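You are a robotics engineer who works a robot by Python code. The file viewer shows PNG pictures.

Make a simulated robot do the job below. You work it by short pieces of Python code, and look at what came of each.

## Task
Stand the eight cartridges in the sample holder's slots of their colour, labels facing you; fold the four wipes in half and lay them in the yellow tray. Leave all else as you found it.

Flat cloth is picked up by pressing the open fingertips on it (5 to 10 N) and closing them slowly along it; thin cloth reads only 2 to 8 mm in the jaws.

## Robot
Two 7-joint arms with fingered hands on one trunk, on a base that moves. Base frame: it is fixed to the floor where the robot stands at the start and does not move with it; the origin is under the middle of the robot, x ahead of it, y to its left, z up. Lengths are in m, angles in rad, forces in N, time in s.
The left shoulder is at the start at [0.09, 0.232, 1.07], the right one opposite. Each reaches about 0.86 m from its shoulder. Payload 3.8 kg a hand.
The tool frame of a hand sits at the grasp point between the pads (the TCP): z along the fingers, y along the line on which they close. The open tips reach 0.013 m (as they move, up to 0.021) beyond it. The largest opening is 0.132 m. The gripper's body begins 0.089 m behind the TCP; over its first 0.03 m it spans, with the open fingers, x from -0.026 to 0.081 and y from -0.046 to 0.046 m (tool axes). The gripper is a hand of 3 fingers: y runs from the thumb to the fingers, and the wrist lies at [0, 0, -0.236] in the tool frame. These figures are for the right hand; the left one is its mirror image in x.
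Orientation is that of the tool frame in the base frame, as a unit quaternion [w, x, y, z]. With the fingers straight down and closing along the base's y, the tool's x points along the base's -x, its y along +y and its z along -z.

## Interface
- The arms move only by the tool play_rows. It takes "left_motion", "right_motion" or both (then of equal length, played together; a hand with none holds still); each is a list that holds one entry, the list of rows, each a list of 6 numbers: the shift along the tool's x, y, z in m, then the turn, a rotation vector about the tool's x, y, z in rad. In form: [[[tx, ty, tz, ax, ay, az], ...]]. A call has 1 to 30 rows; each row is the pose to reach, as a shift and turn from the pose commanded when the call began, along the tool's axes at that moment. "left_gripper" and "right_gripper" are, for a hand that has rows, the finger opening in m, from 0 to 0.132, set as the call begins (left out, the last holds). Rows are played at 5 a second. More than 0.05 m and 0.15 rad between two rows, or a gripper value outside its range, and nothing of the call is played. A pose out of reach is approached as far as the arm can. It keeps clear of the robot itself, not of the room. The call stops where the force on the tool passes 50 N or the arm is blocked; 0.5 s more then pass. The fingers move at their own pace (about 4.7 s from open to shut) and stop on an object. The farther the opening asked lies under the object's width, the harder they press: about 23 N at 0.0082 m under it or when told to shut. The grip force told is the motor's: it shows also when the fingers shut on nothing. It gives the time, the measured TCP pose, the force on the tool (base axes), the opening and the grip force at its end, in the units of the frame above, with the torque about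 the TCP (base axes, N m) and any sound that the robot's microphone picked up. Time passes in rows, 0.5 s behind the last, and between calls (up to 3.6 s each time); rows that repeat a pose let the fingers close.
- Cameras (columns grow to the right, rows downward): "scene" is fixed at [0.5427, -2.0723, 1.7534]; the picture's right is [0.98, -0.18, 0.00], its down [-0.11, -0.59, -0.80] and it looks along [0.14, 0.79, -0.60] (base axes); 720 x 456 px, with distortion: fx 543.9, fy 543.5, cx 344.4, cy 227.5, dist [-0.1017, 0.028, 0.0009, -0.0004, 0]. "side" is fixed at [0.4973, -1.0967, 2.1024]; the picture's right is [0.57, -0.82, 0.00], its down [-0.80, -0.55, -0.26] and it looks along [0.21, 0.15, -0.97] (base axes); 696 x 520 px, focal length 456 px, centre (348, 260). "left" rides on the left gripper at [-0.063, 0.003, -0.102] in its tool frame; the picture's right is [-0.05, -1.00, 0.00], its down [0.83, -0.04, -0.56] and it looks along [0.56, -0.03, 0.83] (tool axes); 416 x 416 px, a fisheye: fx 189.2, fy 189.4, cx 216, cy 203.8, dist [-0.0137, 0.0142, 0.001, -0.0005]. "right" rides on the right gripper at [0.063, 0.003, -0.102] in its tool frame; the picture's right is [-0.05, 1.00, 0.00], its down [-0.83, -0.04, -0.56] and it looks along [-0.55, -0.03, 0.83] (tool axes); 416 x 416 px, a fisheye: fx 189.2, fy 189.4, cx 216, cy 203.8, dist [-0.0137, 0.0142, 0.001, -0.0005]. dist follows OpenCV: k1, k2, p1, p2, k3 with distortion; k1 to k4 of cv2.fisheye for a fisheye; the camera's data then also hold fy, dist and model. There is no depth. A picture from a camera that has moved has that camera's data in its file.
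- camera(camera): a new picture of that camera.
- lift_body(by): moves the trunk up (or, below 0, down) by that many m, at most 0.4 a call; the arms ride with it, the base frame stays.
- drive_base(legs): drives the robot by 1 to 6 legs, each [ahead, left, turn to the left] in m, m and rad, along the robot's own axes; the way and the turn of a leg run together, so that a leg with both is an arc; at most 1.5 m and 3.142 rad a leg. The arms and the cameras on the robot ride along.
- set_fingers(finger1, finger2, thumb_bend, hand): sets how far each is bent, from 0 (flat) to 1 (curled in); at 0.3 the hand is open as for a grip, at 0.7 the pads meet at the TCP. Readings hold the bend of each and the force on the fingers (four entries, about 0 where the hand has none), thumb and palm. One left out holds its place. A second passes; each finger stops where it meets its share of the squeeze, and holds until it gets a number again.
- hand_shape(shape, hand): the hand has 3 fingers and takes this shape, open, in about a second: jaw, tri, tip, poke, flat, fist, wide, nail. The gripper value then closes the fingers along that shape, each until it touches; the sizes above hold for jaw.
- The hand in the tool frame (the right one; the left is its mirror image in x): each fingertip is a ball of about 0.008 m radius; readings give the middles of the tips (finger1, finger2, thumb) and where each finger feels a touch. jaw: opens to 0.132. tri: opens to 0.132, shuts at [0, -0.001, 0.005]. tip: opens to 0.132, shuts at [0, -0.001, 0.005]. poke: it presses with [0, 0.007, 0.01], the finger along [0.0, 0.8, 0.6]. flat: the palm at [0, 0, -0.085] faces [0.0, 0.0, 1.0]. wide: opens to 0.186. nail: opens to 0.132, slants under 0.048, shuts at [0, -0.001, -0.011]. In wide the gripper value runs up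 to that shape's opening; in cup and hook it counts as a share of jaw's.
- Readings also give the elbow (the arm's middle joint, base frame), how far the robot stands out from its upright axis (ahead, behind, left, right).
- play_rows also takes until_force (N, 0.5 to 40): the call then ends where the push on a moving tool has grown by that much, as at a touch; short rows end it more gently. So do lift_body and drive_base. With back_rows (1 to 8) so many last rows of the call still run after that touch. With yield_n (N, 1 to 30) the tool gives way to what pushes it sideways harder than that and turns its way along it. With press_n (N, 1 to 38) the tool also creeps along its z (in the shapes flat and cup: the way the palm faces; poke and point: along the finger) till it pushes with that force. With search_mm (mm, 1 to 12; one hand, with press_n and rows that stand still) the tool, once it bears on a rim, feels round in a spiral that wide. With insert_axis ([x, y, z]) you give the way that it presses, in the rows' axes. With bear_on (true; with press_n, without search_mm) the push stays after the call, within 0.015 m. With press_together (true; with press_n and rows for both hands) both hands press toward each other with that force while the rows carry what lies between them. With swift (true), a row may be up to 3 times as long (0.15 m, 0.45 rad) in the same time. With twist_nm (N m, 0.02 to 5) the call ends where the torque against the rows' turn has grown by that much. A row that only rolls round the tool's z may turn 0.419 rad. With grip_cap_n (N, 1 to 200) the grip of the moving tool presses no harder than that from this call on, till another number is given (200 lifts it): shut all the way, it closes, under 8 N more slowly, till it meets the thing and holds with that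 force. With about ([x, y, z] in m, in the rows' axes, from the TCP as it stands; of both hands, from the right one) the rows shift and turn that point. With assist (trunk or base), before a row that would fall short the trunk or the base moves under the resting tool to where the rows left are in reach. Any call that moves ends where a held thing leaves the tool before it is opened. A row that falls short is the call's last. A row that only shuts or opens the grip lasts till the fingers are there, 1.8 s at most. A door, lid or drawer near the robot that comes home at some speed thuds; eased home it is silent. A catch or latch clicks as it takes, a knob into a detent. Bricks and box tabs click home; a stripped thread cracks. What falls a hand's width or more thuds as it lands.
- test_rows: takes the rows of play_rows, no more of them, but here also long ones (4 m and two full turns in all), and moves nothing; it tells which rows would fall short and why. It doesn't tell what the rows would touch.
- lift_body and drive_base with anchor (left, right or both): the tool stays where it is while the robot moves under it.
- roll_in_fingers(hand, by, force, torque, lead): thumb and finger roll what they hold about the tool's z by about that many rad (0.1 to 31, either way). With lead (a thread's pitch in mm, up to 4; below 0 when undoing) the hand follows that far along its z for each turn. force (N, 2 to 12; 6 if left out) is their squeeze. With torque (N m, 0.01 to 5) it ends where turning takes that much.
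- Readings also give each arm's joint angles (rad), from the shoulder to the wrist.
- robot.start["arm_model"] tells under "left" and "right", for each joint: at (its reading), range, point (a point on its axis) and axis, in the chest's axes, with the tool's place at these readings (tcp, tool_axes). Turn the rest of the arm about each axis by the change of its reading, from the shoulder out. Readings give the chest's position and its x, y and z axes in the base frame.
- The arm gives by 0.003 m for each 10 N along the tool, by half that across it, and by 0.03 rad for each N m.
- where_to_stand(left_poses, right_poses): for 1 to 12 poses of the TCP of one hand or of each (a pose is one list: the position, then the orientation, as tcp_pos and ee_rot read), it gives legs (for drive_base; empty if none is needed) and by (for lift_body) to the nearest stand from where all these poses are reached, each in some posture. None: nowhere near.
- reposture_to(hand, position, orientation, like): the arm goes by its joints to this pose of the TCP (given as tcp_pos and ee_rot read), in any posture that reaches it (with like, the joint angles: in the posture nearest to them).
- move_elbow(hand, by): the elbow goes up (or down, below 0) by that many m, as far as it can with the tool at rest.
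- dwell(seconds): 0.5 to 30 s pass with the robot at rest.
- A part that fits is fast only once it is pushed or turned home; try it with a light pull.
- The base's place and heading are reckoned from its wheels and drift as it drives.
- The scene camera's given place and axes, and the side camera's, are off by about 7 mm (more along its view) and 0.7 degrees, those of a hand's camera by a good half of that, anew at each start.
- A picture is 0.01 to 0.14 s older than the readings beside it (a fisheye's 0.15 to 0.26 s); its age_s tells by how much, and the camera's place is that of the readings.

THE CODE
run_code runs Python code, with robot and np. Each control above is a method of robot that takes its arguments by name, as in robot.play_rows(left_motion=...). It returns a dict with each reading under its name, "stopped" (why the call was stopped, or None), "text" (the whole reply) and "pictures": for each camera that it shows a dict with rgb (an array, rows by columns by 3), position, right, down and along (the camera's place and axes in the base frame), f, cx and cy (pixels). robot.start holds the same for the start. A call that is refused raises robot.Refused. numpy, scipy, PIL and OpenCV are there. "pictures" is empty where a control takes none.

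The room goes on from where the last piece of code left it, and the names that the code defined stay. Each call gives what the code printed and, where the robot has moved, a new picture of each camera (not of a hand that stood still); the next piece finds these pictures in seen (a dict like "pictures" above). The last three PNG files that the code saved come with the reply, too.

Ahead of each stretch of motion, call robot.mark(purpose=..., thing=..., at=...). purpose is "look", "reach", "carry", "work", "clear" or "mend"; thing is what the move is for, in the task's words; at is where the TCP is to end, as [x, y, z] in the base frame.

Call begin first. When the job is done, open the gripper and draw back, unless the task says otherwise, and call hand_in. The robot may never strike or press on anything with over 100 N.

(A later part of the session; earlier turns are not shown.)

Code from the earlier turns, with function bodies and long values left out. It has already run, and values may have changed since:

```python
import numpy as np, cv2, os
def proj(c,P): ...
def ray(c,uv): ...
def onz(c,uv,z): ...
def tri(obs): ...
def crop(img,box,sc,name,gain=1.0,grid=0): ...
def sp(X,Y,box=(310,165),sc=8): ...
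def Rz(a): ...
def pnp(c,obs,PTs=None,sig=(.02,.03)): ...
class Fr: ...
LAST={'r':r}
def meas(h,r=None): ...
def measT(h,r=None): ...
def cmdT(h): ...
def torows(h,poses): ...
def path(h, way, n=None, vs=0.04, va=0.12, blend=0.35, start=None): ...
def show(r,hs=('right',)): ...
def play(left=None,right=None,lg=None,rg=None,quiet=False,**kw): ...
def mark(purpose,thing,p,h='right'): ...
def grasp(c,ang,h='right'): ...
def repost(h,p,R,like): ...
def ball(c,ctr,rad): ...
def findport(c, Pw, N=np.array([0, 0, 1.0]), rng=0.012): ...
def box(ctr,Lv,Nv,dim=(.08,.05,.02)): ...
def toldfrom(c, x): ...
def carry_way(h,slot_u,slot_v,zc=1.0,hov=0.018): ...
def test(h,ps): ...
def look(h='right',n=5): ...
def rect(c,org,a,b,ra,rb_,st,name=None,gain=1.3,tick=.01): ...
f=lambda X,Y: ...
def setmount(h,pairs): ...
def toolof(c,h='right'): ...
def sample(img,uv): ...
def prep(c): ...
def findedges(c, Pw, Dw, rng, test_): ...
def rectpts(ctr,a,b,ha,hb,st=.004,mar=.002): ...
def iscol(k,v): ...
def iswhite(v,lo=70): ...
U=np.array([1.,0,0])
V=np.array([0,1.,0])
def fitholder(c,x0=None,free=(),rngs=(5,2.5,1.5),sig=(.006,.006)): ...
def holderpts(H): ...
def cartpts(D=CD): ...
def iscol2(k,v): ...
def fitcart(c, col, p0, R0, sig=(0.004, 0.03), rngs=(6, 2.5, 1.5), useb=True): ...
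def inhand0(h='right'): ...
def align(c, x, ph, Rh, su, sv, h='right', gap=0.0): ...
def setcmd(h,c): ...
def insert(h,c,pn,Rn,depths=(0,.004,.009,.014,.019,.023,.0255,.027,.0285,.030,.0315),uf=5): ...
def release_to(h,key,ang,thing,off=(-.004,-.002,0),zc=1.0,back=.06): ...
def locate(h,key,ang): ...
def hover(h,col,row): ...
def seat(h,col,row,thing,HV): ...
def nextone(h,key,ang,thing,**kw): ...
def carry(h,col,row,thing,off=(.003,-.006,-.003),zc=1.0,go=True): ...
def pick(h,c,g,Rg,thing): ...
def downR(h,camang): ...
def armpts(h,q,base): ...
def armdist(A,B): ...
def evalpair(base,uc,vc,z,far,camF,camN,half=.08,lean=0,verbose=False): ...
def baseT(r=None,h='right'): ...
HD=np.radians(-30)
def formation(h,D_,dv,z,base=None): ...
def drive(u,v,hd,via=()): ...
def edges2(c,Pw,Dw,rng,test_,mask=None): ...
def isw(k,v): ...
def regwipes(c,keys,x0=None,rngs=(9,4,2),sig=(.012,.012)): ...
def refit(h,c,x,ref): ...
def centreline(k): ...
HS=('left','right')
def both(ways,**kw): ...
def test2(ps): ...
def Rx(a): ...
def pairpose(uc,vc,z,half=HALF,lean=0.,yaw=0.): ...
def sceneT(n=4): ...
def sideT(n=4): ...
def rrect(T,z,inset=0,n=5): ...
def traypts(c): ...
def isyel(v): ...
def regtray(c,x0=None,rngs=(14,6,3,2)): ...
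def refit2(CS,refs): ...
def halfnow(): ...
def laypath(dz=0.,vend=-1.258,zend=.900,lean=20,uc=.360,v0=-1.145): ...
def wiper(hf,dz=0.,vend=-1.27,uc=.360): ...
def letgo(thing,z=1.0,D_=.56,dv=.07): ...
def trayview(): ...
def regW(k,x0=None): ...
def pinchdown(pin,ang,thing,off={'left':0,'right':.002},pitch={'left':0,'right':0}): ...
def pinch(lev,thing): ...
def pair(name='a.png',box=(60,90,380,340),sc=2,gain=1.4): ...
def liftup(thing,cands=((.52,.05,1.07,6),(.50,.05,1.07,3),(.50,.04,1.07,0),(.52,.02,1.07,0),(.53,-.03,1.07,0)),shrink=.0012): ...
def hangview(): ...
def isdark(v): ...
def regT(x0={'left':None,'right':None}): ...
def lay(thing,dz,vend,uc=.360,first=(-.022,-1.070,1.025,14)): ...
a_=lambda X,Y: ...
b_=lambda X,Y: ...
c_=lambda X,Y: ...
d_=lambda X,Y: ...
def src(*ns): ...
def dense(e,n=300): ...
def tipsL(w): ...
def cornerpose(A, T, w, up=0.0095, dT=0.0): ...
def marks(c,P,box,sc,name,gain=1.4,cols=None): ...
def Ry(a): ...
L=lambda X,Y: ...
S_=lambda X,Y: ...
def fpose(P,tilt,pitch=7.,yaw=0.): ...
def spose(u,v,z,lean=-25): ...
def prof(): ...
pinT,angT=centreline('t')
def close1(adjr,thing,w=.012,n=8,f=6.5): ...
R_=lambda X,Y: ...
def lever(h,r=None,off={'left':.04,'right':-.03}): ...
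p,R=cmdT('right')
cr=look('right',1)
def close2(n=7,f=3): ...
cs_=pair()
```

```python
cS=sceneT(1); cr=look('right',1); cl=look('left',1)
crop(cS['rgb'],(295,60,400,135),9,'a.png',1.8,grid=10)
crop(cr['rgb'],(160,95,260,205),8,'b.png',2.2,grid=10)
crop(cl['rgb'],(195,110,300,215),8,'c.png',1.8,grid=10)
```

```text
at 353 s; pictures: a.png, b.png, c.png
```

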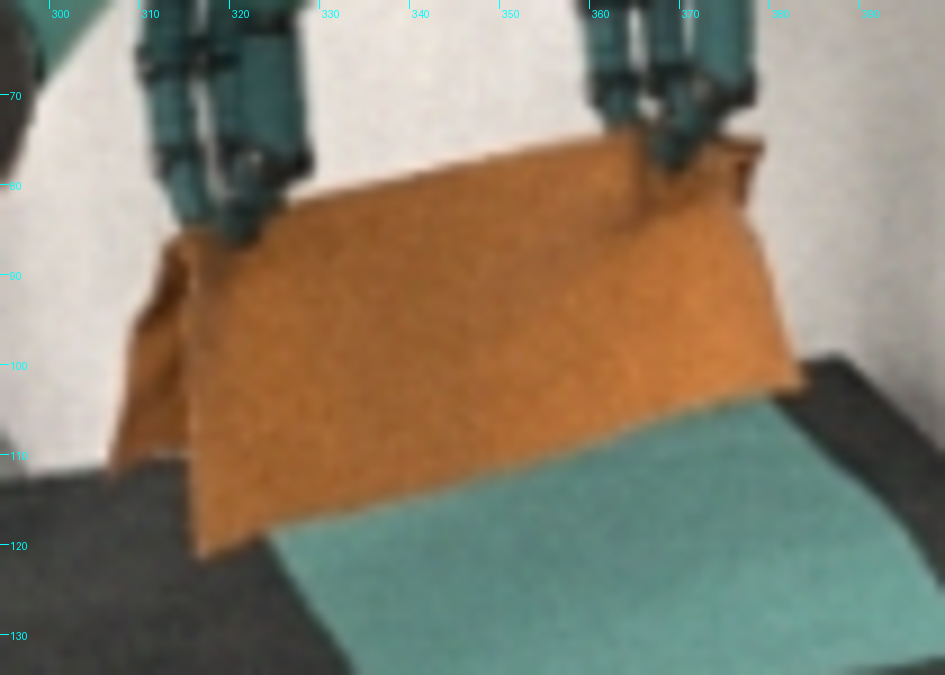

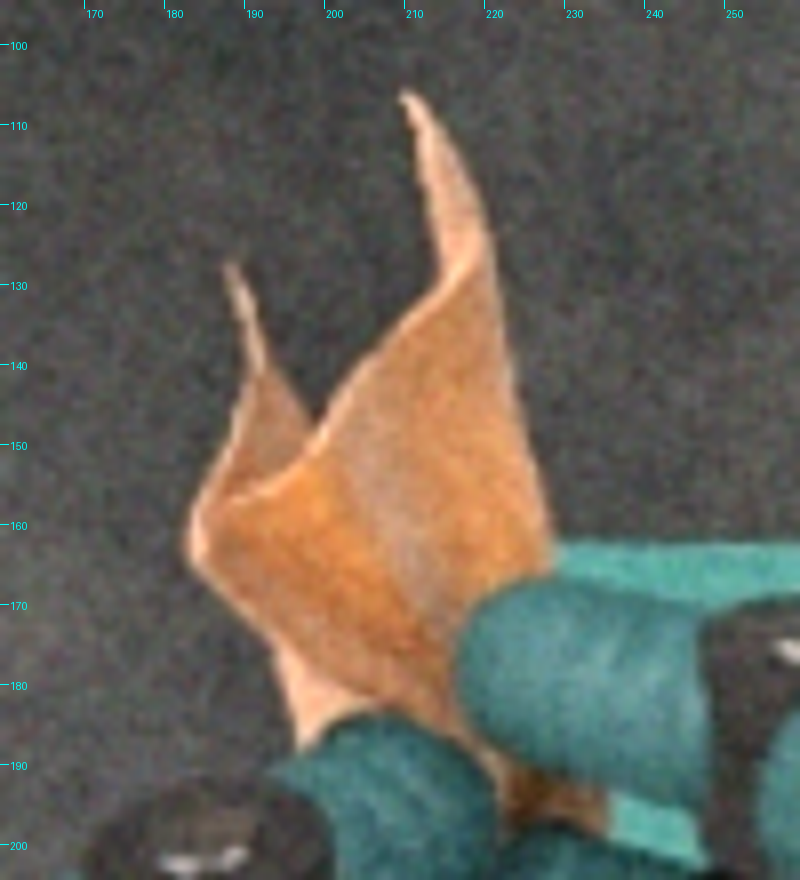

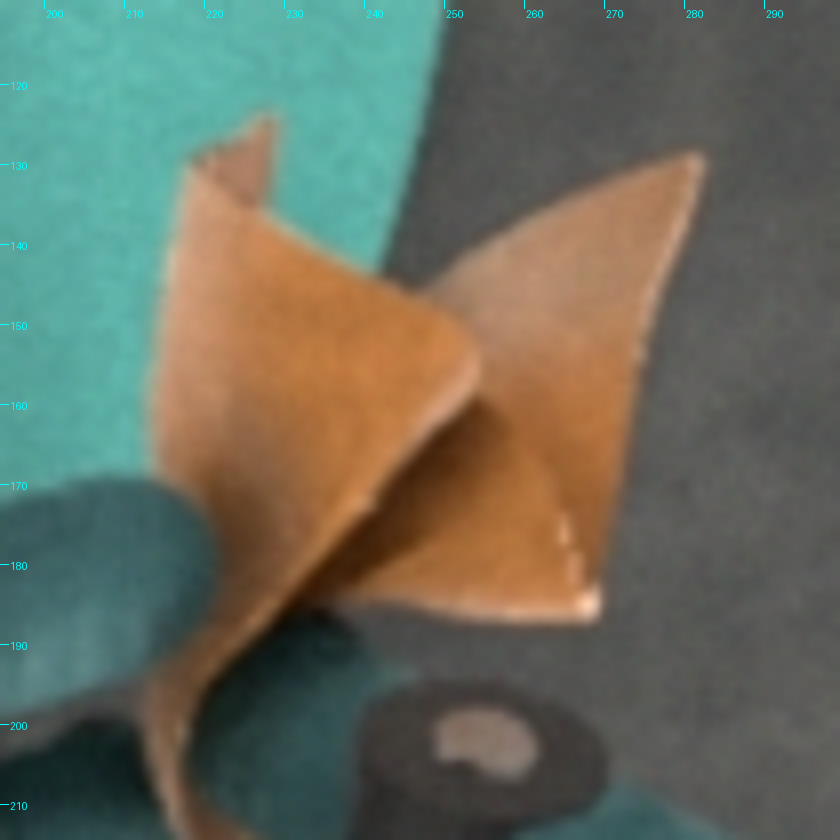

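```python
S_=lambda X,Y: sp(X,Y,(295,60),9); R_=lambda X,Y: sp(X,Y,(160,95),8); L=lambda X,Y: sp(X,Y,(195,110),8)
a=tri([(cr,R_(405,90)),(cS,S_(108,478))]); b=tri([(cr,R_(229,260)),(cS,S_(198,560))]); c=tri([(cl,L(702,153)),(cS,S_(808,386))])
print('near finger',a,'near thumb',b,'far thumb',c)
d=ray(cl,L(275,114))[0]; P=cl['position']+d*np.linspace(.15,.3,300)[:,None]; D_=np.linalg.norm(P-a[0],axis=1)
for w in (.240,.247,.253): print(w,P[np.argmin(abs(D_-w))] , D_.min(),D_.max())
print(P[::40])
```

```text
near finger (array([ 0.2067, -0.2672,  0.9687]), [array([ 0.2, -0.6]), array([0.2, 0. ])]) near thumb (array([ 0.2332, -0.2916,  0.9423]), [array([ 0.2, -0.8]), array([ 0.3, -0. ])]) far thumb (array([ 0.4634, -0.3156,  0.9866]), [array([ 0.2, -0.3]), array([-0.1,  0. ])])
0.24 [ 0.4481 -0.2611  0.9274] 0.24504447611261723 0.2649089071973489
0.247 [ 0.4534 -0.2617  0.958 ] 0.24504447611261723 0.2649089071973489
0.253 [ 0.4588 -0.2622  0.9897] 0.24504447611261723 0.2649089071973489
[[ 0.4651 -0.2629  1.0268]
 [ 0.4617 -0.2625  1.007 ]
 [ 0.4583 -0.2622  0.9872]
 [ 0.455  -0.2618  0.9674]
 [ 0.4516 -0.2615  0.9476]
 [ 0.4482 -0.2611  0.9279]
 [ 0.4448 -0.2608  0.9081]
 [ 0.4415 -0.2604  0.8883]]
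at 353 s; pictures: none, as the robot has not moved
```

```python
for dz,du in ((.03,0),(.03,-.015),(.025,-.03),(.035,.01)):
    ps=both({h:[(cmdT(h)[0]+[du,0,dz],cmdT(h)[1])] for h in HS},vs=.015)
    print(dz,du,test2(ps))
```

```text
0.03 0 True
0.03 -0.015 True
0.025 -0.03 True
0.035 0.01 True
at 353 s; pictures: scene, side
```

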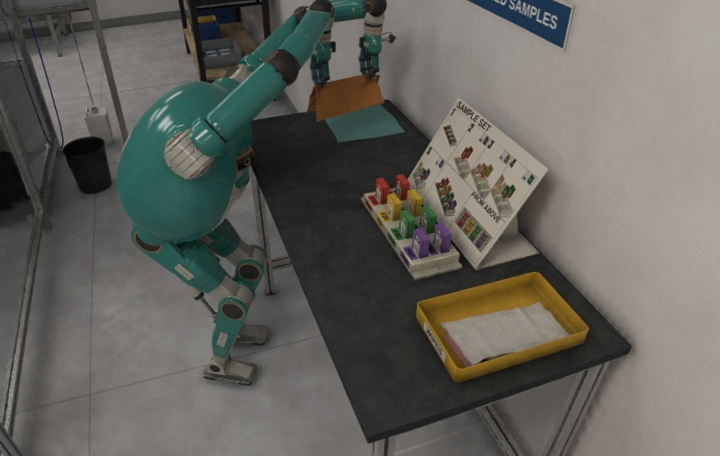

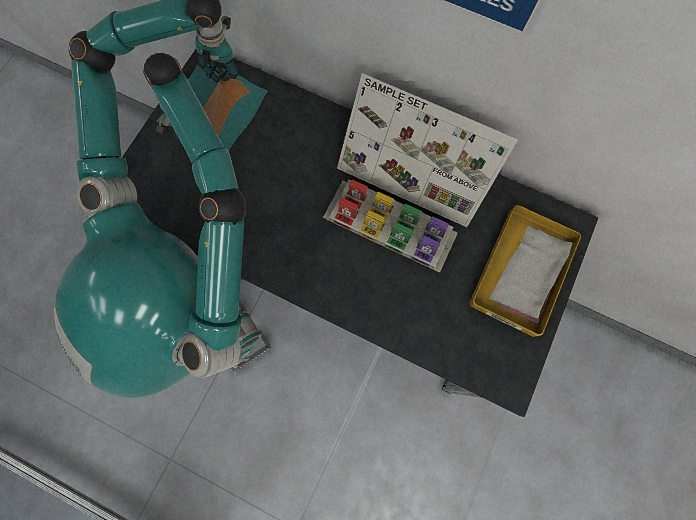

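```python
ps=both({h:[(cmdT(h)[0]+[-.0005 if h=='left' else .0005,0,.03],cmdT(h)[1])] for h in HS},vs=.015)
mark('carry','orange wipe',[.445,-1.25,.91],'left')
r=play(**ps,quiet=True); print({h:r[h+'_wrist_force'] for h in HS})
r=drive(-.218,-1.130,HD,via=[(-.228,-.60,HD)])
regT()
```

```text
{'left': [-3.1, -0.7, -0.4], 'right': [2.7, 0.3, -0.1]}
legs [[0.074, -0.248, -0.056], [0.274, -0.454, 0.0]]
t 362.1 stopped None
left tcp [ 0.3657 -1.0918  1.1031] err [0. 0. 0.] [0. 0. 0.] F [-2.9 -0.1 -0.5] M [ 0.03 -0.09 -0.01] gap 0.0068 grip 23.1
   q [2.665, 1.419, -1.662, 1.424, -1.161, 2.023, -0.473] elbow [ 0.22 -0.88  1.22] ff [0.0, 0.0, 0.0, 0.1, 0.0, 0.0] tips [[-0.0119, 0.0078, 0.0025], [0.0116, 0.0089, 0.0026], [0.0002, -0.0048, 0.0015]]
right tcp [ 0.1985 -1.0906  1.0981] err [0. 0. 0.] [0. 0. 0.] F [ 2.3  0.1 -0.1] M [-0.03 -0.01  0.01] gap 0.0073 grip 23.4
   q [2.817, 0.01, -1.339, 0.663, -0.916, 1.766, 2.416] elbow [-0.01 -1.3   1.24] ff [0.0, 0.0, 0.1, 0.0, 0.0, 0.0] tips [[0.0123, 0.0068, 0.0027], [-0.0119, 0.0073, 0.0037], [-0.0003, -0.0064, 0.0008]]
base [-0.2388 -1.1309 -0.5353]
right [ 0.0047 -0.0078  0.0011 -0.0001 -0.0002  0.0267] 40 0.11
left [ 0.0061  0.0057  0.0056 -0.0002  0.0004  0.015 ] 40 0.04
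{'left': array([ 0.3716, -1.0871,  1.1031]), 'right': array([ 0.2031, -1.0968,  1.0981])} [-0.2333 -1.1463 -0.5144] span [ 0.1672 -0.0012  0.005 ] [0.1685 0.0097 0.005 ]
at 367 s; pictures: scene, right, left, side, b.png, a.png
```

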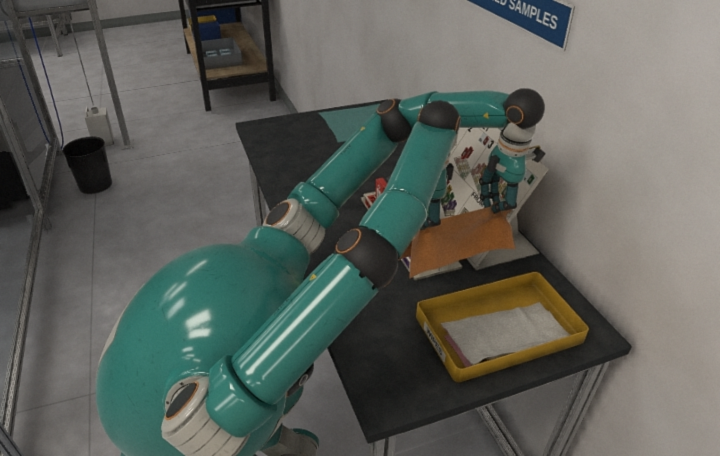

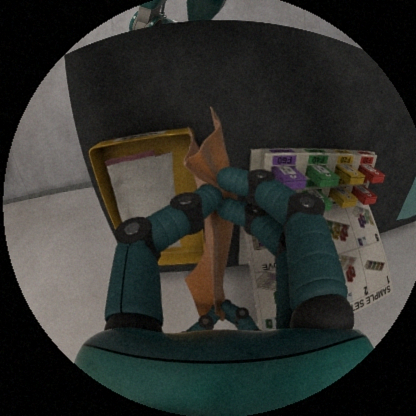

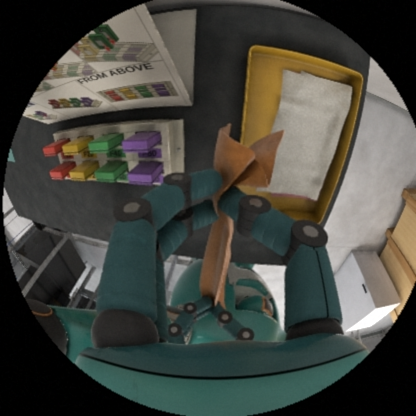

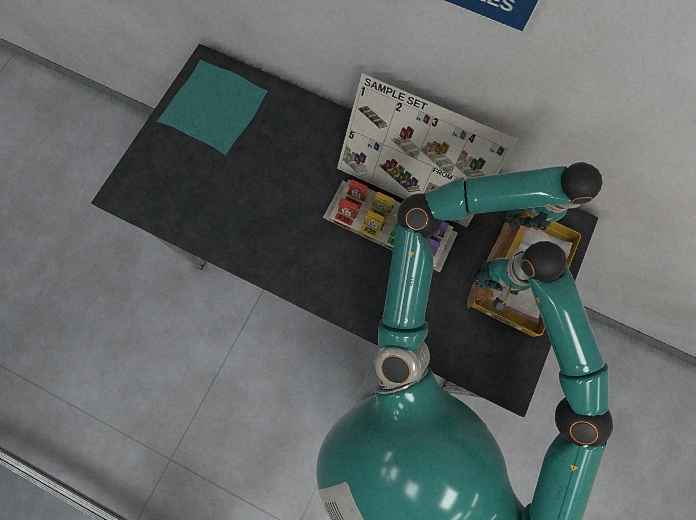

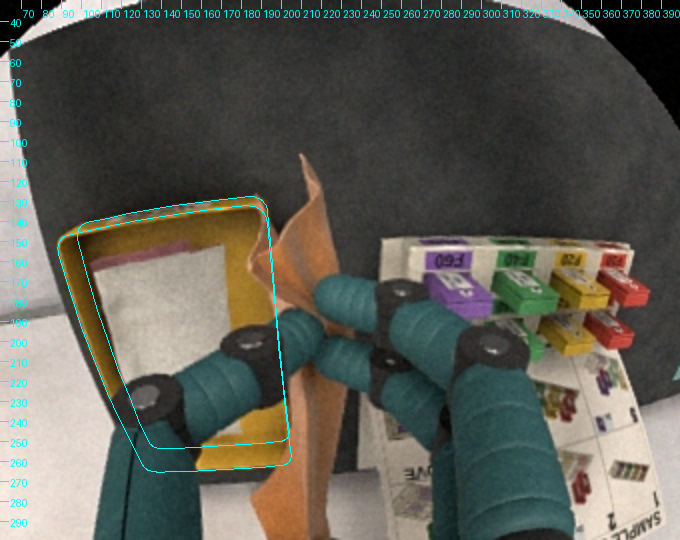

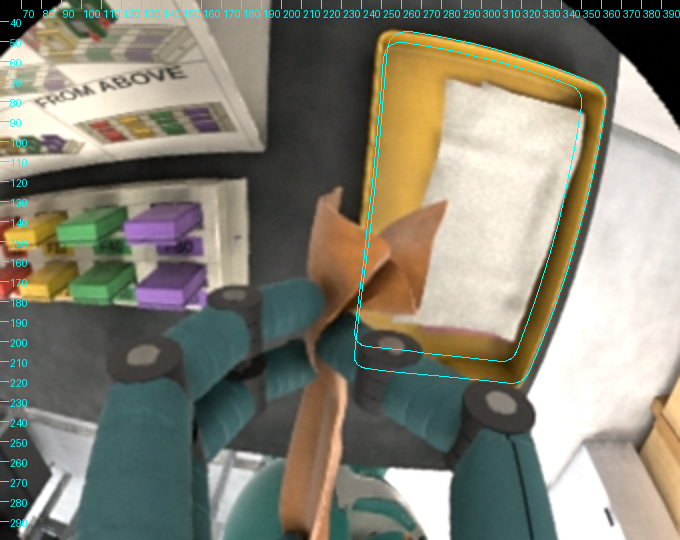

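```python
def lay(thing,dz,vend,uc=.360,first=(-.022,-1.070,1.025,14),shrink=0.,v2=-1.062,go=True):
    hf=halfnow()-shrink; W2=[pairpose(uc+first[0],first[1],first[2],hf,np.radians(first[3]))]+wiper(hf,dz,vend,uc)
    W2[1]=pairpose(uc-.010,v2,.982,hf,np.radians(22))
    ps=both({h:[w[h] for w in W2] for h in HS},vs=.017,blend=.5); print(len(ps['left']))
    if not test2(ps) or not go: return None
    mark('carry',thing,ps['left'][-1][0],'left'); r=play(**ps)
    pair(box=(90,70,340,260),sc=2.6,gain=1.4); return r
r=lay('orange wipe',.014,-1.262,uc=.366,first=(-.028,-1.062,1.028,15),shrink=.0007)
cS=sceneT(1); crop(cS['rgb'],(410,255,600,385),5,'b.png',1.5)
```

```text
24
t 377.2 stopped None
left tcp [ 0.4497 -1.2619  0.9142] err [-0.      0.0001  0.0002] [-0.001  0.001  0.002] F [-0.8 -0.2 -0.6] M [ 0.06 -0.03  0.  ] gap 0.0068 grip 22.7
   q [2.272, 0.66, -1.77, 0.641, -1.319, 1.834, -0.658] elbow [ 0.25 -1.12  1.13] ff [0.0, 0.0, 0.1, 0.1, 0.1, 0.0] tips [[-0.0119, 0.0078, 0.0025], [0.0116, 0.0089, 0.0026], [0.0002, -0.0048, 0.0015]]
right tcp [ 0.2823 -1.2621  0.9099] err [-0.     -0.0001 -0.0001] [-0.001 -0.003  0.001] F [ 0.2  0.1 -1.1] M [ 0.03 -0.04 -0.01] gap 0.007 grip 22.8
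   q [2.288, 0.428, -1.452, 1.127, -1.044, 1.342, 2.206] elbow [ 0.03 -1.5   1.13] ff [0.0, 0.0, 0.0, 0.1, 0.0, 0.0] tips [[0.0123, 0.0068, 0.0027], [-0.0119, 0.0073, 0.0037], [-0.0003, -0.0064, 0.0008]]
   ["left joints allow a turn about the tool's z of: [2.269, -3.665]", "right joints allow a turn about the tool's z of: [0.873, -5.236]"]
at 380 s; pictures: scene, right, left, side, a.png, b.png
```

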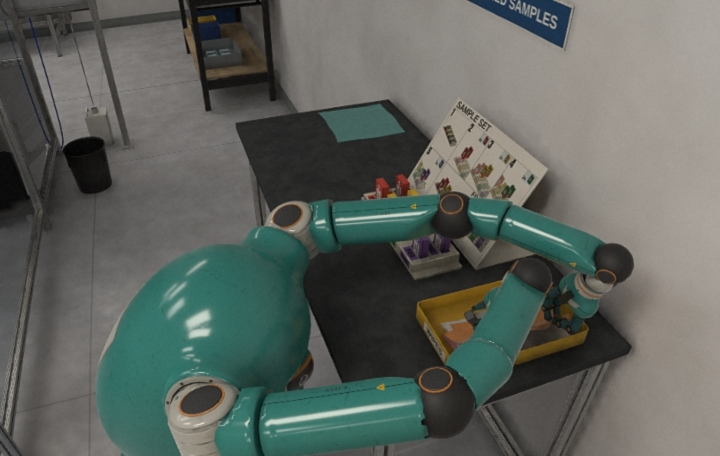

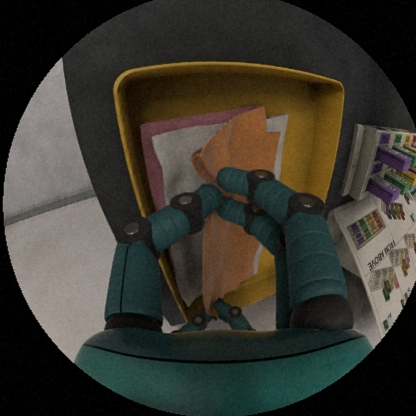

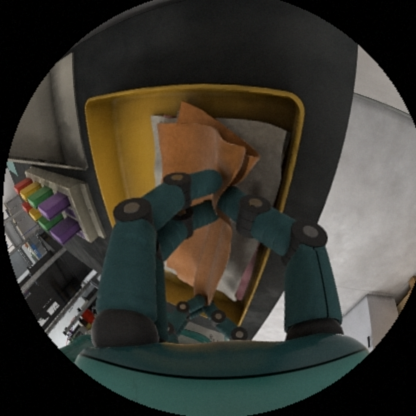

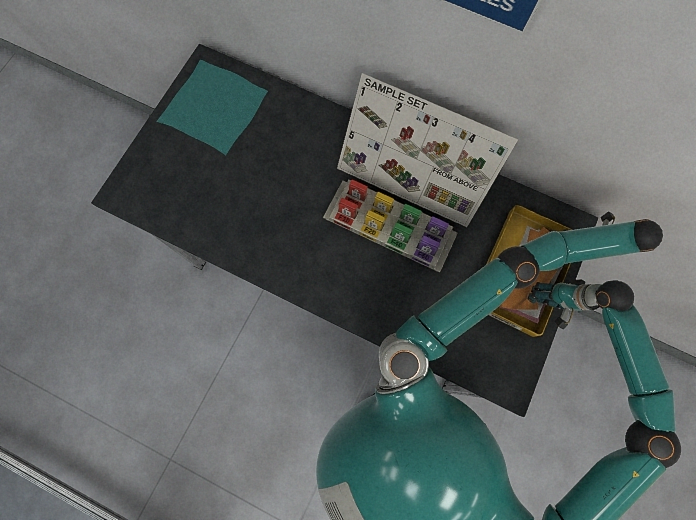

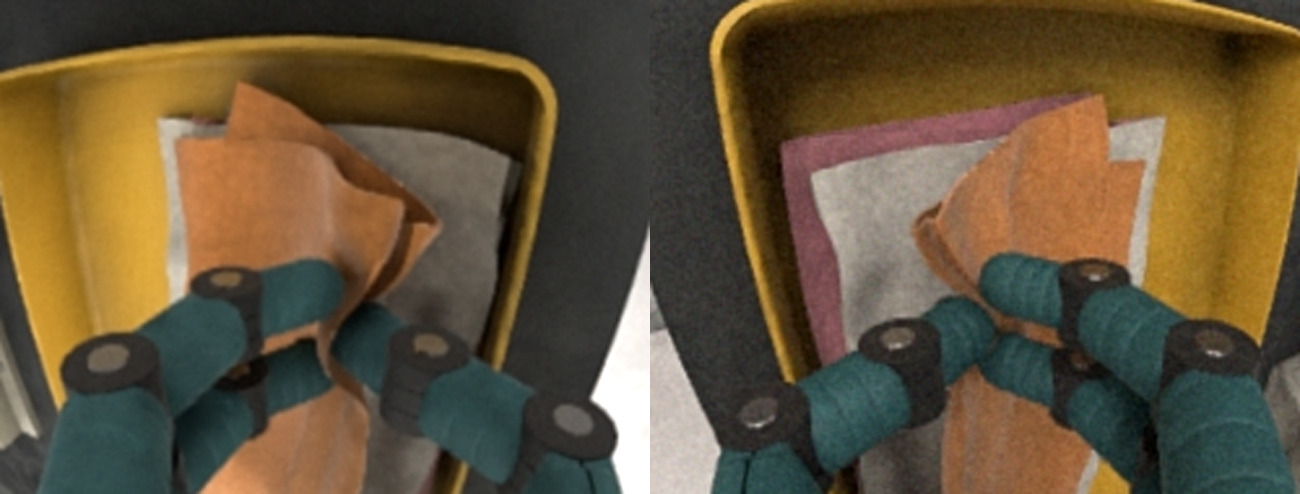

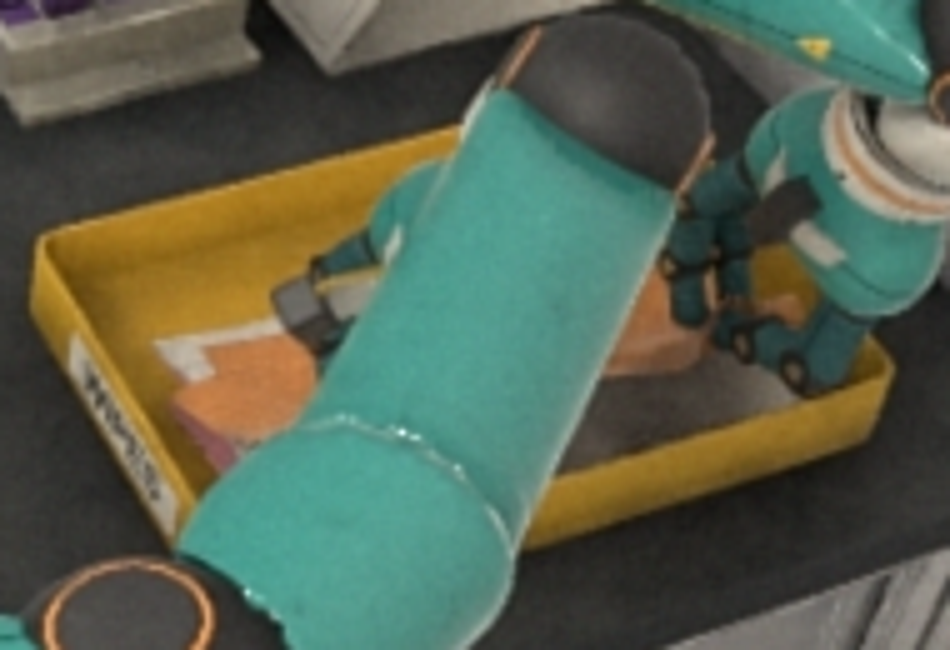

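```python
r=letgo('orange wipe')
trayview()
cS=sceneT(2); crop(cS['rgb'],(430,265,600,385),6,'b.png',1.5)
```

```text
t 383.6 stopped None
left tcp [ 0.4117 -1.2101  1.0042] err [-0.0006  0.0003  0.0002] [0.    0.002 0.002] F [-0.3 -0.1  0. ] M [ 0.   -0.05  0.02] gap 0.0517 grip 0.1
   q [2.435, 1.183, -1.651, 1.29, -1.171, 1.695, -0.438] elbow [ 0.26 -0.96  1.19] ff [0.0, 0.0, 0.0, 0.0, 0.0, 0.0] tips [[-0.0119, 0.0326, 0.0046], [0.0119, 0.0333, 0.0053], [0.0006, -0.0349, 0.004]]
right tcp [ 0.2423 -1.2117  0.9997] err [-0.      0.0003 -0.0003] [ 0.002 -0.004 -0.002] F [0.  0.  0.2] M [ 0.01 -0.01  0.  ] gap 0.0513 grip 0.0
   q [2.604, 0.246, -1.491, 1.044, -1.044, 1.609, 2.395] elbow [ 0.02 -1.41  1.21] ff [0.1, 0.0, 0.0, 0.0, 0.0, 0.1] tips [[0.0128, 0.0334, 0.0046], [-0.0113, 0.0329, 0.0043], [0.0002, -0.0359, 0.0044]]
   ["left joints allow a turn about the tool's z of: [2.618, -3.491]", "right joints allow a turn about the tool's z of: [0.698, -5.411]"]
at 384 s; pictures: scene, right, left, side, c.png, b.png
```

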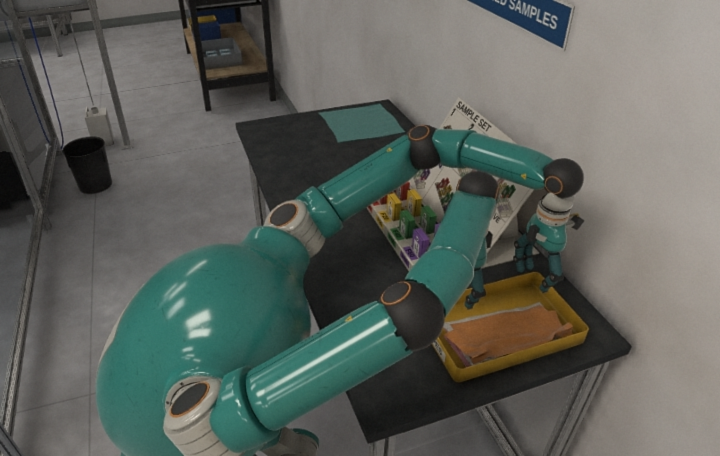

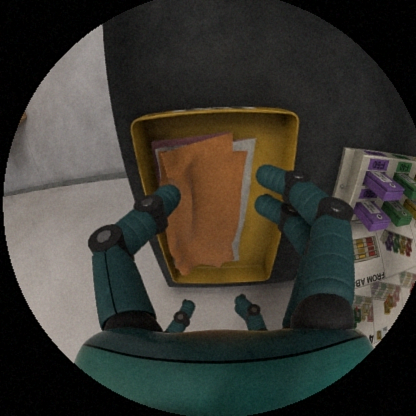

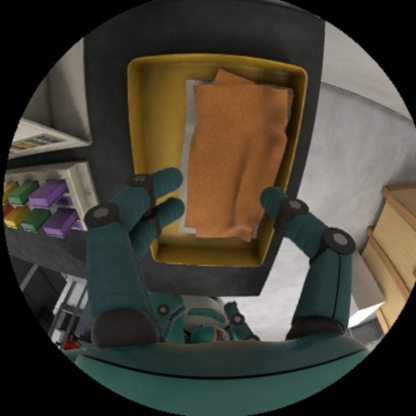

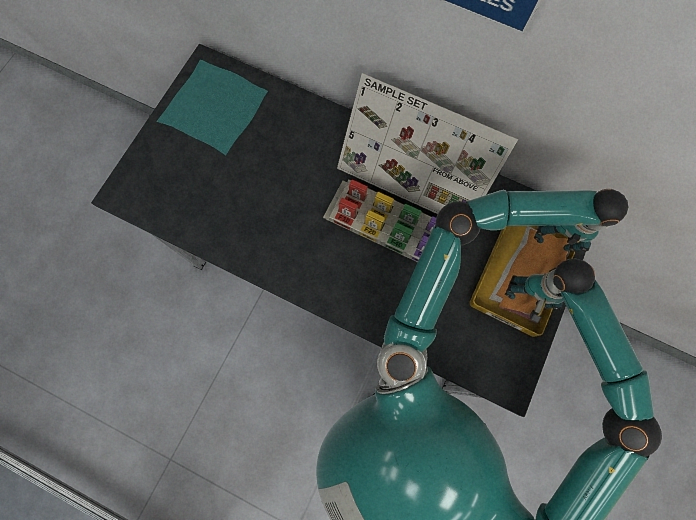

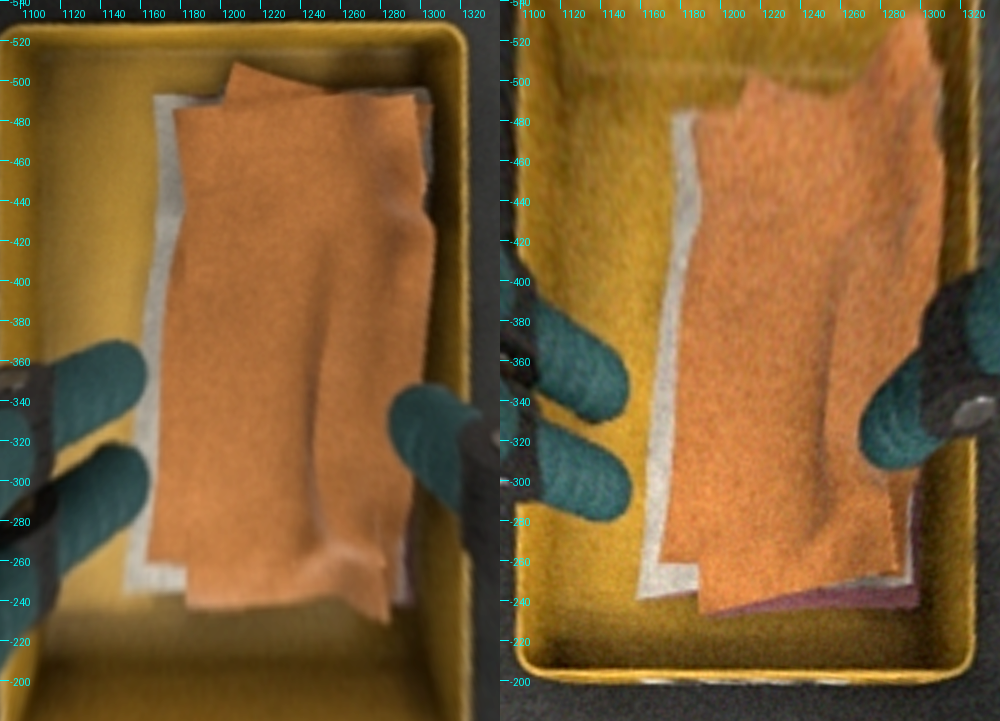

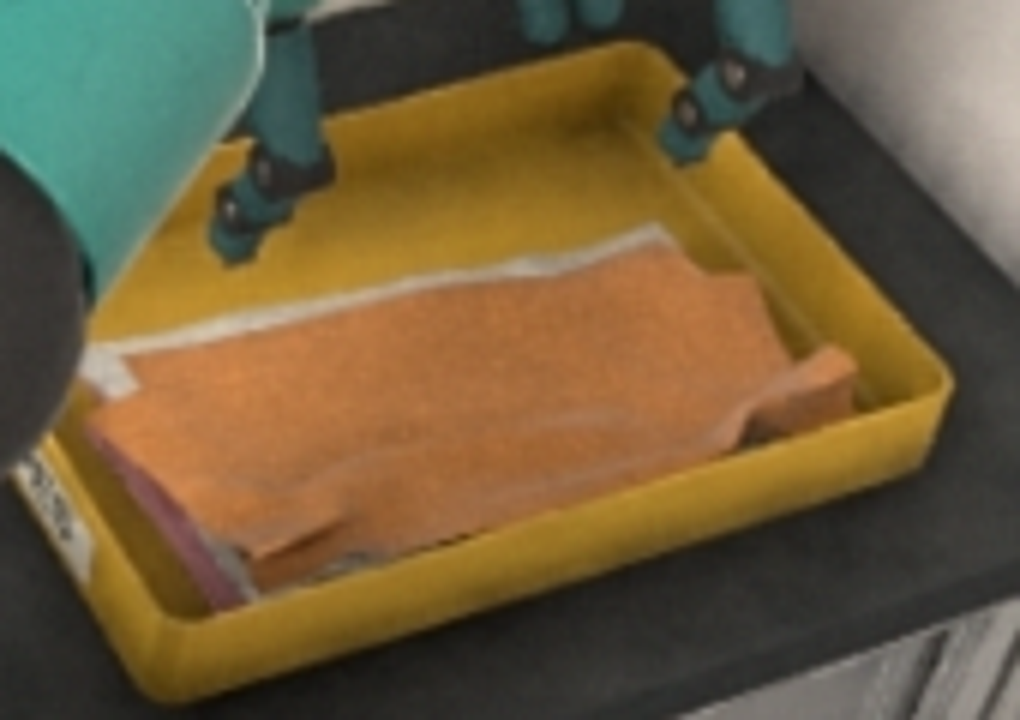

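```python
WLEFT='t'
for b in [(-.21,-.08,-25),(-.215,-.07,-26),(-.22,-.06,-26),(-.22,-.08,-25),(-.23,-.06,-26),(-.21,-.06,-27),(-.21,-.10,-24)]:
    print(b,evalpair(np.array([b[0],b[1],np.radians(b[2])]),.438,-.155,.865,'left',0,180,.085,0))
cS=sceneT(2); cs=sideT(2)
print('leg foot',onz(cS,[[270,294]],0.),tri([(cS,np.array([269.5,293.])),(cs,np.array([200.,267.]))]))
crop(cs['rgb'],(150,220,260,300),8,'a.png',1.8,grid=10)
crop(cS['rgb'],(220,110,320,310),4.5,'b.png',1.8,grid=10)
```

```text
(-0.21, -0.08, -25) ([0.58, 0.49], 0.101)
(-0.215, -0.07, -26) ([0.56, 0.45], 0.098)
(-0.22, -0.06, -26) ([0.42, 0.44], 0.093)
(-0.22, -0.08, -25) ([0.5, 0.42], 0.092)
(-0.23, -0.06, -26) ([-1.0, 0.23], 0.077)
(-0.21, -0.06, -27) ([0.58, 0.47], 0.104)
(-0.21, -0.1, -24) ([0.58, 0.46], 0.1)
leg foot [[ 0.0464 -0.0615  0.    ]] (array([ 0.0426, -0.0461, -0.0075]), [array([-0.9,  0.2]), array([ 0.6, -0.8])])
at 384 s; pictures: a.png, b.png
```

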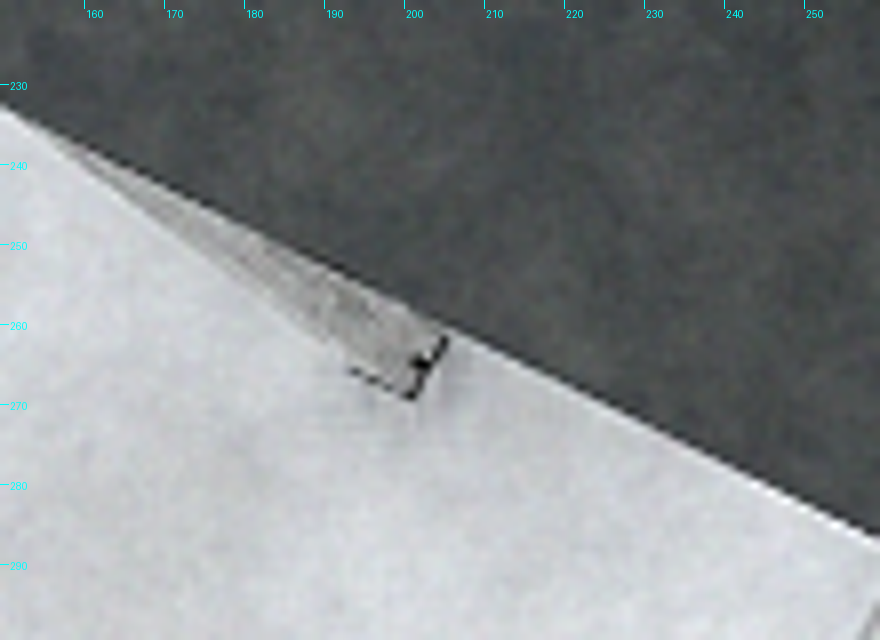

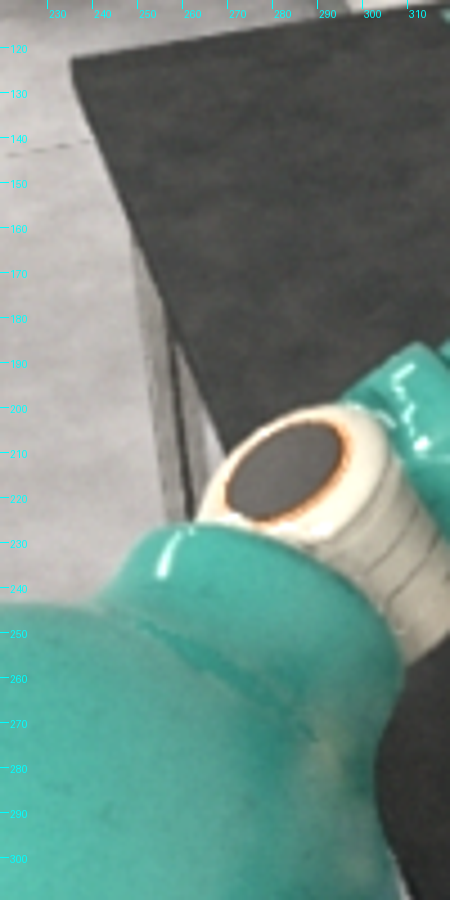

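```python
print(cs['position'])
kS=sp(483,720,(170,110),5); kc=sp(397,808,(170,110),5)
for z in (.25,.3,.35,.4,.45): print(z,'front',onz(cS,[kS],z)[0].round(3),proj(cs,onz(cS,[kS],z))[0].round(0),'axle',onz(cS,[kc],z)[0].round(3))
print(sp(560,450,(90,170),4.5),sp(590,480,(90,170),4.5))
print('right knee',[onz(cS,[[232,313]],z)[0].round(3) for z in (.3,.35,.4)],'feet',onz(cS,[[266,343],[268,327],[252,386],[256,367]],0.).round(3))
```

```text
[-0.1241 -0.8971  2.1063]
0.25 front [ 0.049 -0.072  0.25 ] [188. 253.] axle [-0.044 -0.159  0.25 ]
0.3 front [ 0.04  -0.132  0.3  ] [195. 258.] axle [-0.05  -0.216  0.3  ]
0.35 front [ 0.031 -0.192  0.35 ] [203. 263.] axle [-0.056 -0.273  0.35 ]
0.4 front [ 0.022 -0.252  0.4  ] [211. 268.] axle [-0.062 -0.33   0.4  ]
0.45 front [ 0.013 -0.312  0.45 ] [220. 274.] axle [-0.068 -0.387  0.45 ]
[213.9444 269.5   ] [220.6111 276.1667]
right knee [array([-0.156, -0.423,  0.3  ]), array([-0.158, -0.473,  0.35 ]), array([-0.16 , -0.523,  0.4  ])] feet [[-0.038 -0.342  0.   ]
 [-0.009 -0.257  0.   ]
 [-0.139 -0.537  0.   ]
 [-0.104 -0.451  0.   ]]
at 384 s; pictures: none, as the robot has not moved
```

```python
mark('reach','teal wipe',pinT['left'],'left')
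r=drive(-.222,-.085,np.radians(-26),via=[(-.245,-.40,HD)])
pin,ang=regW('t')
```

```text
legs [[-0.38, 0.642, -0.009], [-0.128, 0.289, 0.07]]
t 395.5 stopped stopped in leg 2: the robot was blocked (the scanner: something stands in the base's way); the commanded pose is now the measured one
left tcp [ 0.4192 -0.2666  1.0041] err [0. 0. 0.] [0. 0. 0.] F [-0.5 -0.2 -0.2] M [ 0.04 -0.08  0.02] gap 0.0517 grip 0.2
   q [2.433, 1.183, -1.651, 1.29, -1.171, 1.693, -0.438] elbow [ 0.26 -0.02  1.19] ff [0.0, 0.0, 0.0, 0.0, 0.0, 0.0] tips [[-0.0119, 0.0326, 0.0046], [0.0119, 0.0333, 0.0053], [0.0006, -0.0349, 0.004]]
right tcp [ 0.2495 -0.2745  1.0003] err [0. 0. 0.] [0. 0. 0.] F [0.2 0.2 0. ] M [-0.02  0.03  0.  ] gap 0.0513 grip 0.0
   q [2.604, 0.244, -1.492, 1.042, -1.045, 1.613, 2.391] elbow [ 0.04 -0.48  1.21] ff [0.1, 0.0, 0.0, 0.0, 0.0, 0.0] tips [[0.0128, 0.0334, 0.0046], [-0.0113, 0.0329, 0.0043], [0.0002, -0.0359, 0.0044]]
   ['stops so far: 1', "stopped in leg 2: the robot was blocked (the scanner: something stands in the base's way); the commanded pose is now the measured one"]
base [-0.2251 -0.2299 -0.4784]
left [ 0.0161  0.0014 -0.0031  0.0007  0.0027 -0.0156] 79 0.13
right [ 0.017   0.0105  0.0013  0.0039  0.0009 -0.004 ] 56 0.13
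{'left': array([ 0.4351, -0.2645,  1.0041]), 'right': array([ 0.2657, -0.2628,  1.0003])} [-0.2085 -0.2135 -0.4882] {'left': array([ 0.5277, -0.1637,  0.8665]), 'right': array([ 0.3577, -0.1569,  0.8625])} -2.3034320379451785
at 396 s; pictures: scene, right, left, side, a.png, b.png
```

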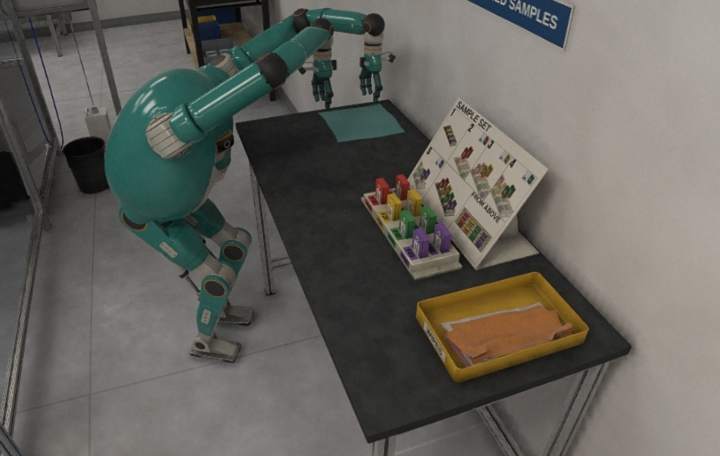

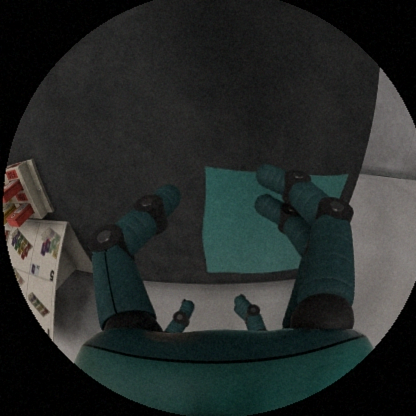

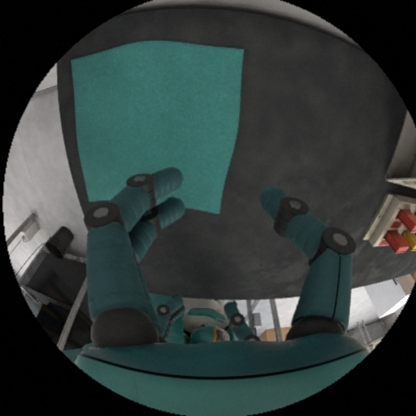

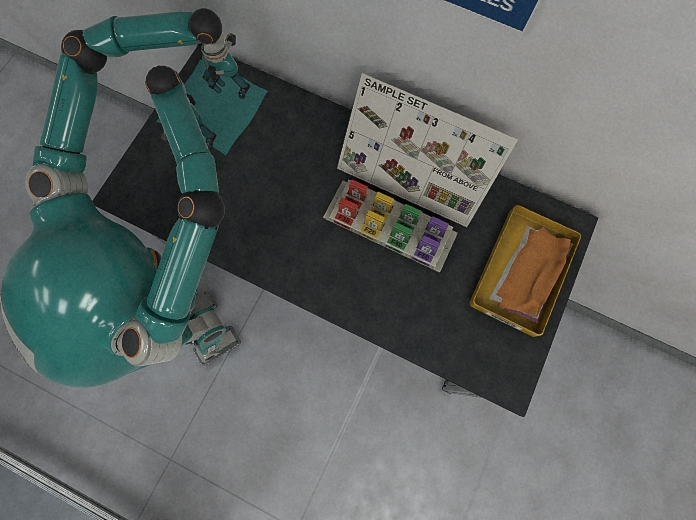

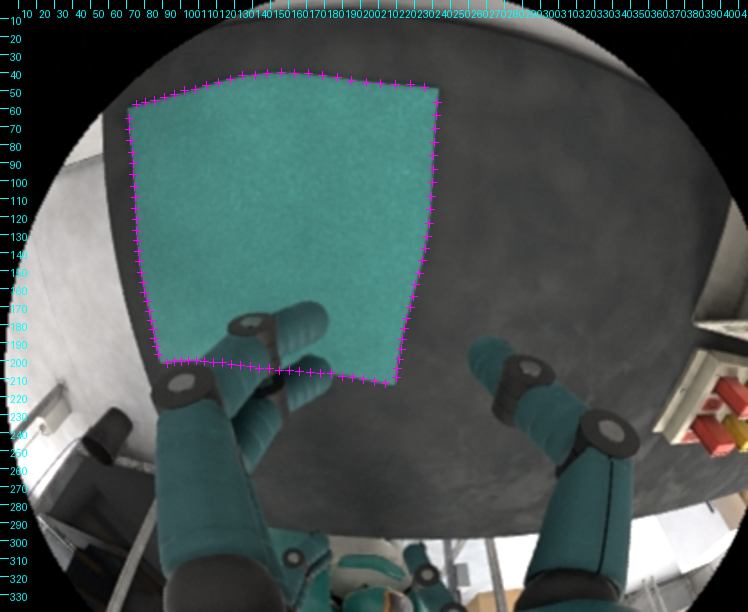

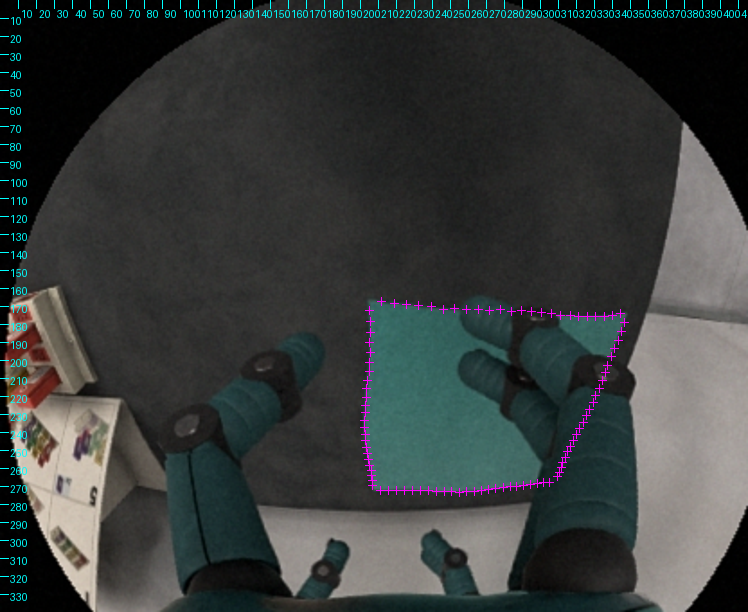

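```python
print(LAST['r']['text'][-300:])
for b in [(-.2085,-.2135,-28),(-.2085,-.2135,-20),(-.2085,-.2135,-15),(-.2085,-.2135,-10),(-.2085,-.2135,-5),(-.19,-.24,-15),(-.19,-.24,-10),(-.18,-.26,-14),(-.18,-.26,-9),(-.20,-.23,-12)]:
    print(b,evalpair(np.array([b[0],b[1],np.radians(b[2])]),.438,-.155,.865,'left',0,180,.085,0))
```

```text
0.28, 0.48, 0.31]
chest position: [0.3296, -0.4473, 1.051]
chest axes: [[0.8193, -0.3084, -0.4834], [0.3523, 0.9359, 0.0], [0.4524, -0.1703, 0.8754]]
stops so far: 1
stopped in leg 2: the robot was blocked (the scanner: something stands in the base's way); the commanded pose is now the measured one
(-0.2085, -0.2135, -28) ([0.63, -1.0], 0.151)
(-0.2085, -0.2135, -20) ([0.61, -1.0], 0.107)
(-0.2085, -0.2135, -15) ([0.58, 0.35], 0.08)
(-0.2085, -0.2135, -10) ([0.34, 0.55], 0.058)
(-0.2085, -0.2135, -5) ([-1.0, 0.49], 0.04)
(-0.19, -0.24, -15) ([0.62, 0.32], 0.092)
(-0.19, -0.24, -10) ([0.58, 0.5], 0.079)
(-0.18, -0.26, -14) ([0.63, 0.3], 0.094)
(-0.18, -0.26, -9) ([0.6, 0.47], 0.084)
(-0.2, -0.23, -12) ([0.58, 0.44], 0.077)
at 396 s; pictures: none, as the robot has not moved
```

```python
def asif(b,pose,h):
    b0=baseT(h='right'); Rr=Rz(b0[2]-b[2]); p,R=pose
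    return Rr@(p-np.array([b[0],b[1],0]))+np.array([b0[0],b0[1],0]),Rr@R
def trystand(b,uc,vc,half,yaw,show_=True):
    b=np.array([b[0],b[1],np.radians(b[2])])
    W_=[pairpose(uc,vc,z,half,0,np.radians(yaw)) for z in (.93,.856)]
    ps=both({h:[asif(b,w[h],h) for w in W_] for h in HS},vs=.03)
    n=len(ps['left']); k=int(np.ceil(n/30)); idx=list(range(n-1,-1,-k))[::-1]
    t=robot.test_rows(**{h+'_motion':[torows(h,[ps[h][i] for i in idx])] for h in HS})
    print(np.round([b[0],b[1],np.degrees(b[2])],3),yaw,half,'OK' if 'every row' in t['text'] else t['text'][:330].replace('\n',' | '))
for b in [(-.19,-.24,-14),(-.19,-.24,-11),(-.2,-.23,-13),(-.18,-.26,-11),(-.2085,-.2135,-14),(-.2,-.25,-10)]:
    trystand(b,.436,-.155,.088,-2.3)
for b in [(-.2085,-.2135,3),(-.19,-.26,8),(-.2,-.24,6),(-.19,-.26,2),(-.21,-.26,8)]:
    trystand(b,.44,-.16,.085,88)
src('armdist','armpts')
```

```text
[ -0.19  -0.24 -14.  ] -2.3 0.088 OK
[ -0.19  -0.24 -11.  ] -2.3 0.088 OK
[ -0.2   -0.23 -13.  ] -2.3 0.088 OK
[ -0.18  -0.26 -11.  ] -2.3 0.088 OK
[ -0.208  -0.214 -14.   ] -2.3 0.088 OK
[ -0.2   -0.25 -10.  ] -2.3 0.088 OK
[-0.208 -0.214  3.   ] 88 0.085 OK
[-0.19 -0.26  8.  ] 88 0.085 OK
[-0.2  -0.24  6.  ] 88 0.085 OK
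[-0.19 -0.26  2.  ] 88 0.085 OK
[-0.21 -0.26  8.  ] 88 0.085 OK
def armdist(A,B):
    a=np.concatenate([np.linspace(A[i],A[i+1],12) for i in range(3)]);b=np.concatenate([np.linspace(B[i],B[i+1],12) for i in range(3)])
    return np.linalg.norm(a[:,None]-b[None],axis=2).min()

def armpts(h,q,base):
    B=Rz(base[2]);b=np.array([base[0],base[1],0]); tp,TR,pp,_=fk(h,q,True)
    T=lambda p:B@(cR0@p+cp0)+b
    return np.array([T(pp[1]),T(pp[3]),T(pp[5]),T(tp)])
at 396 s; pictures: scene, side
```

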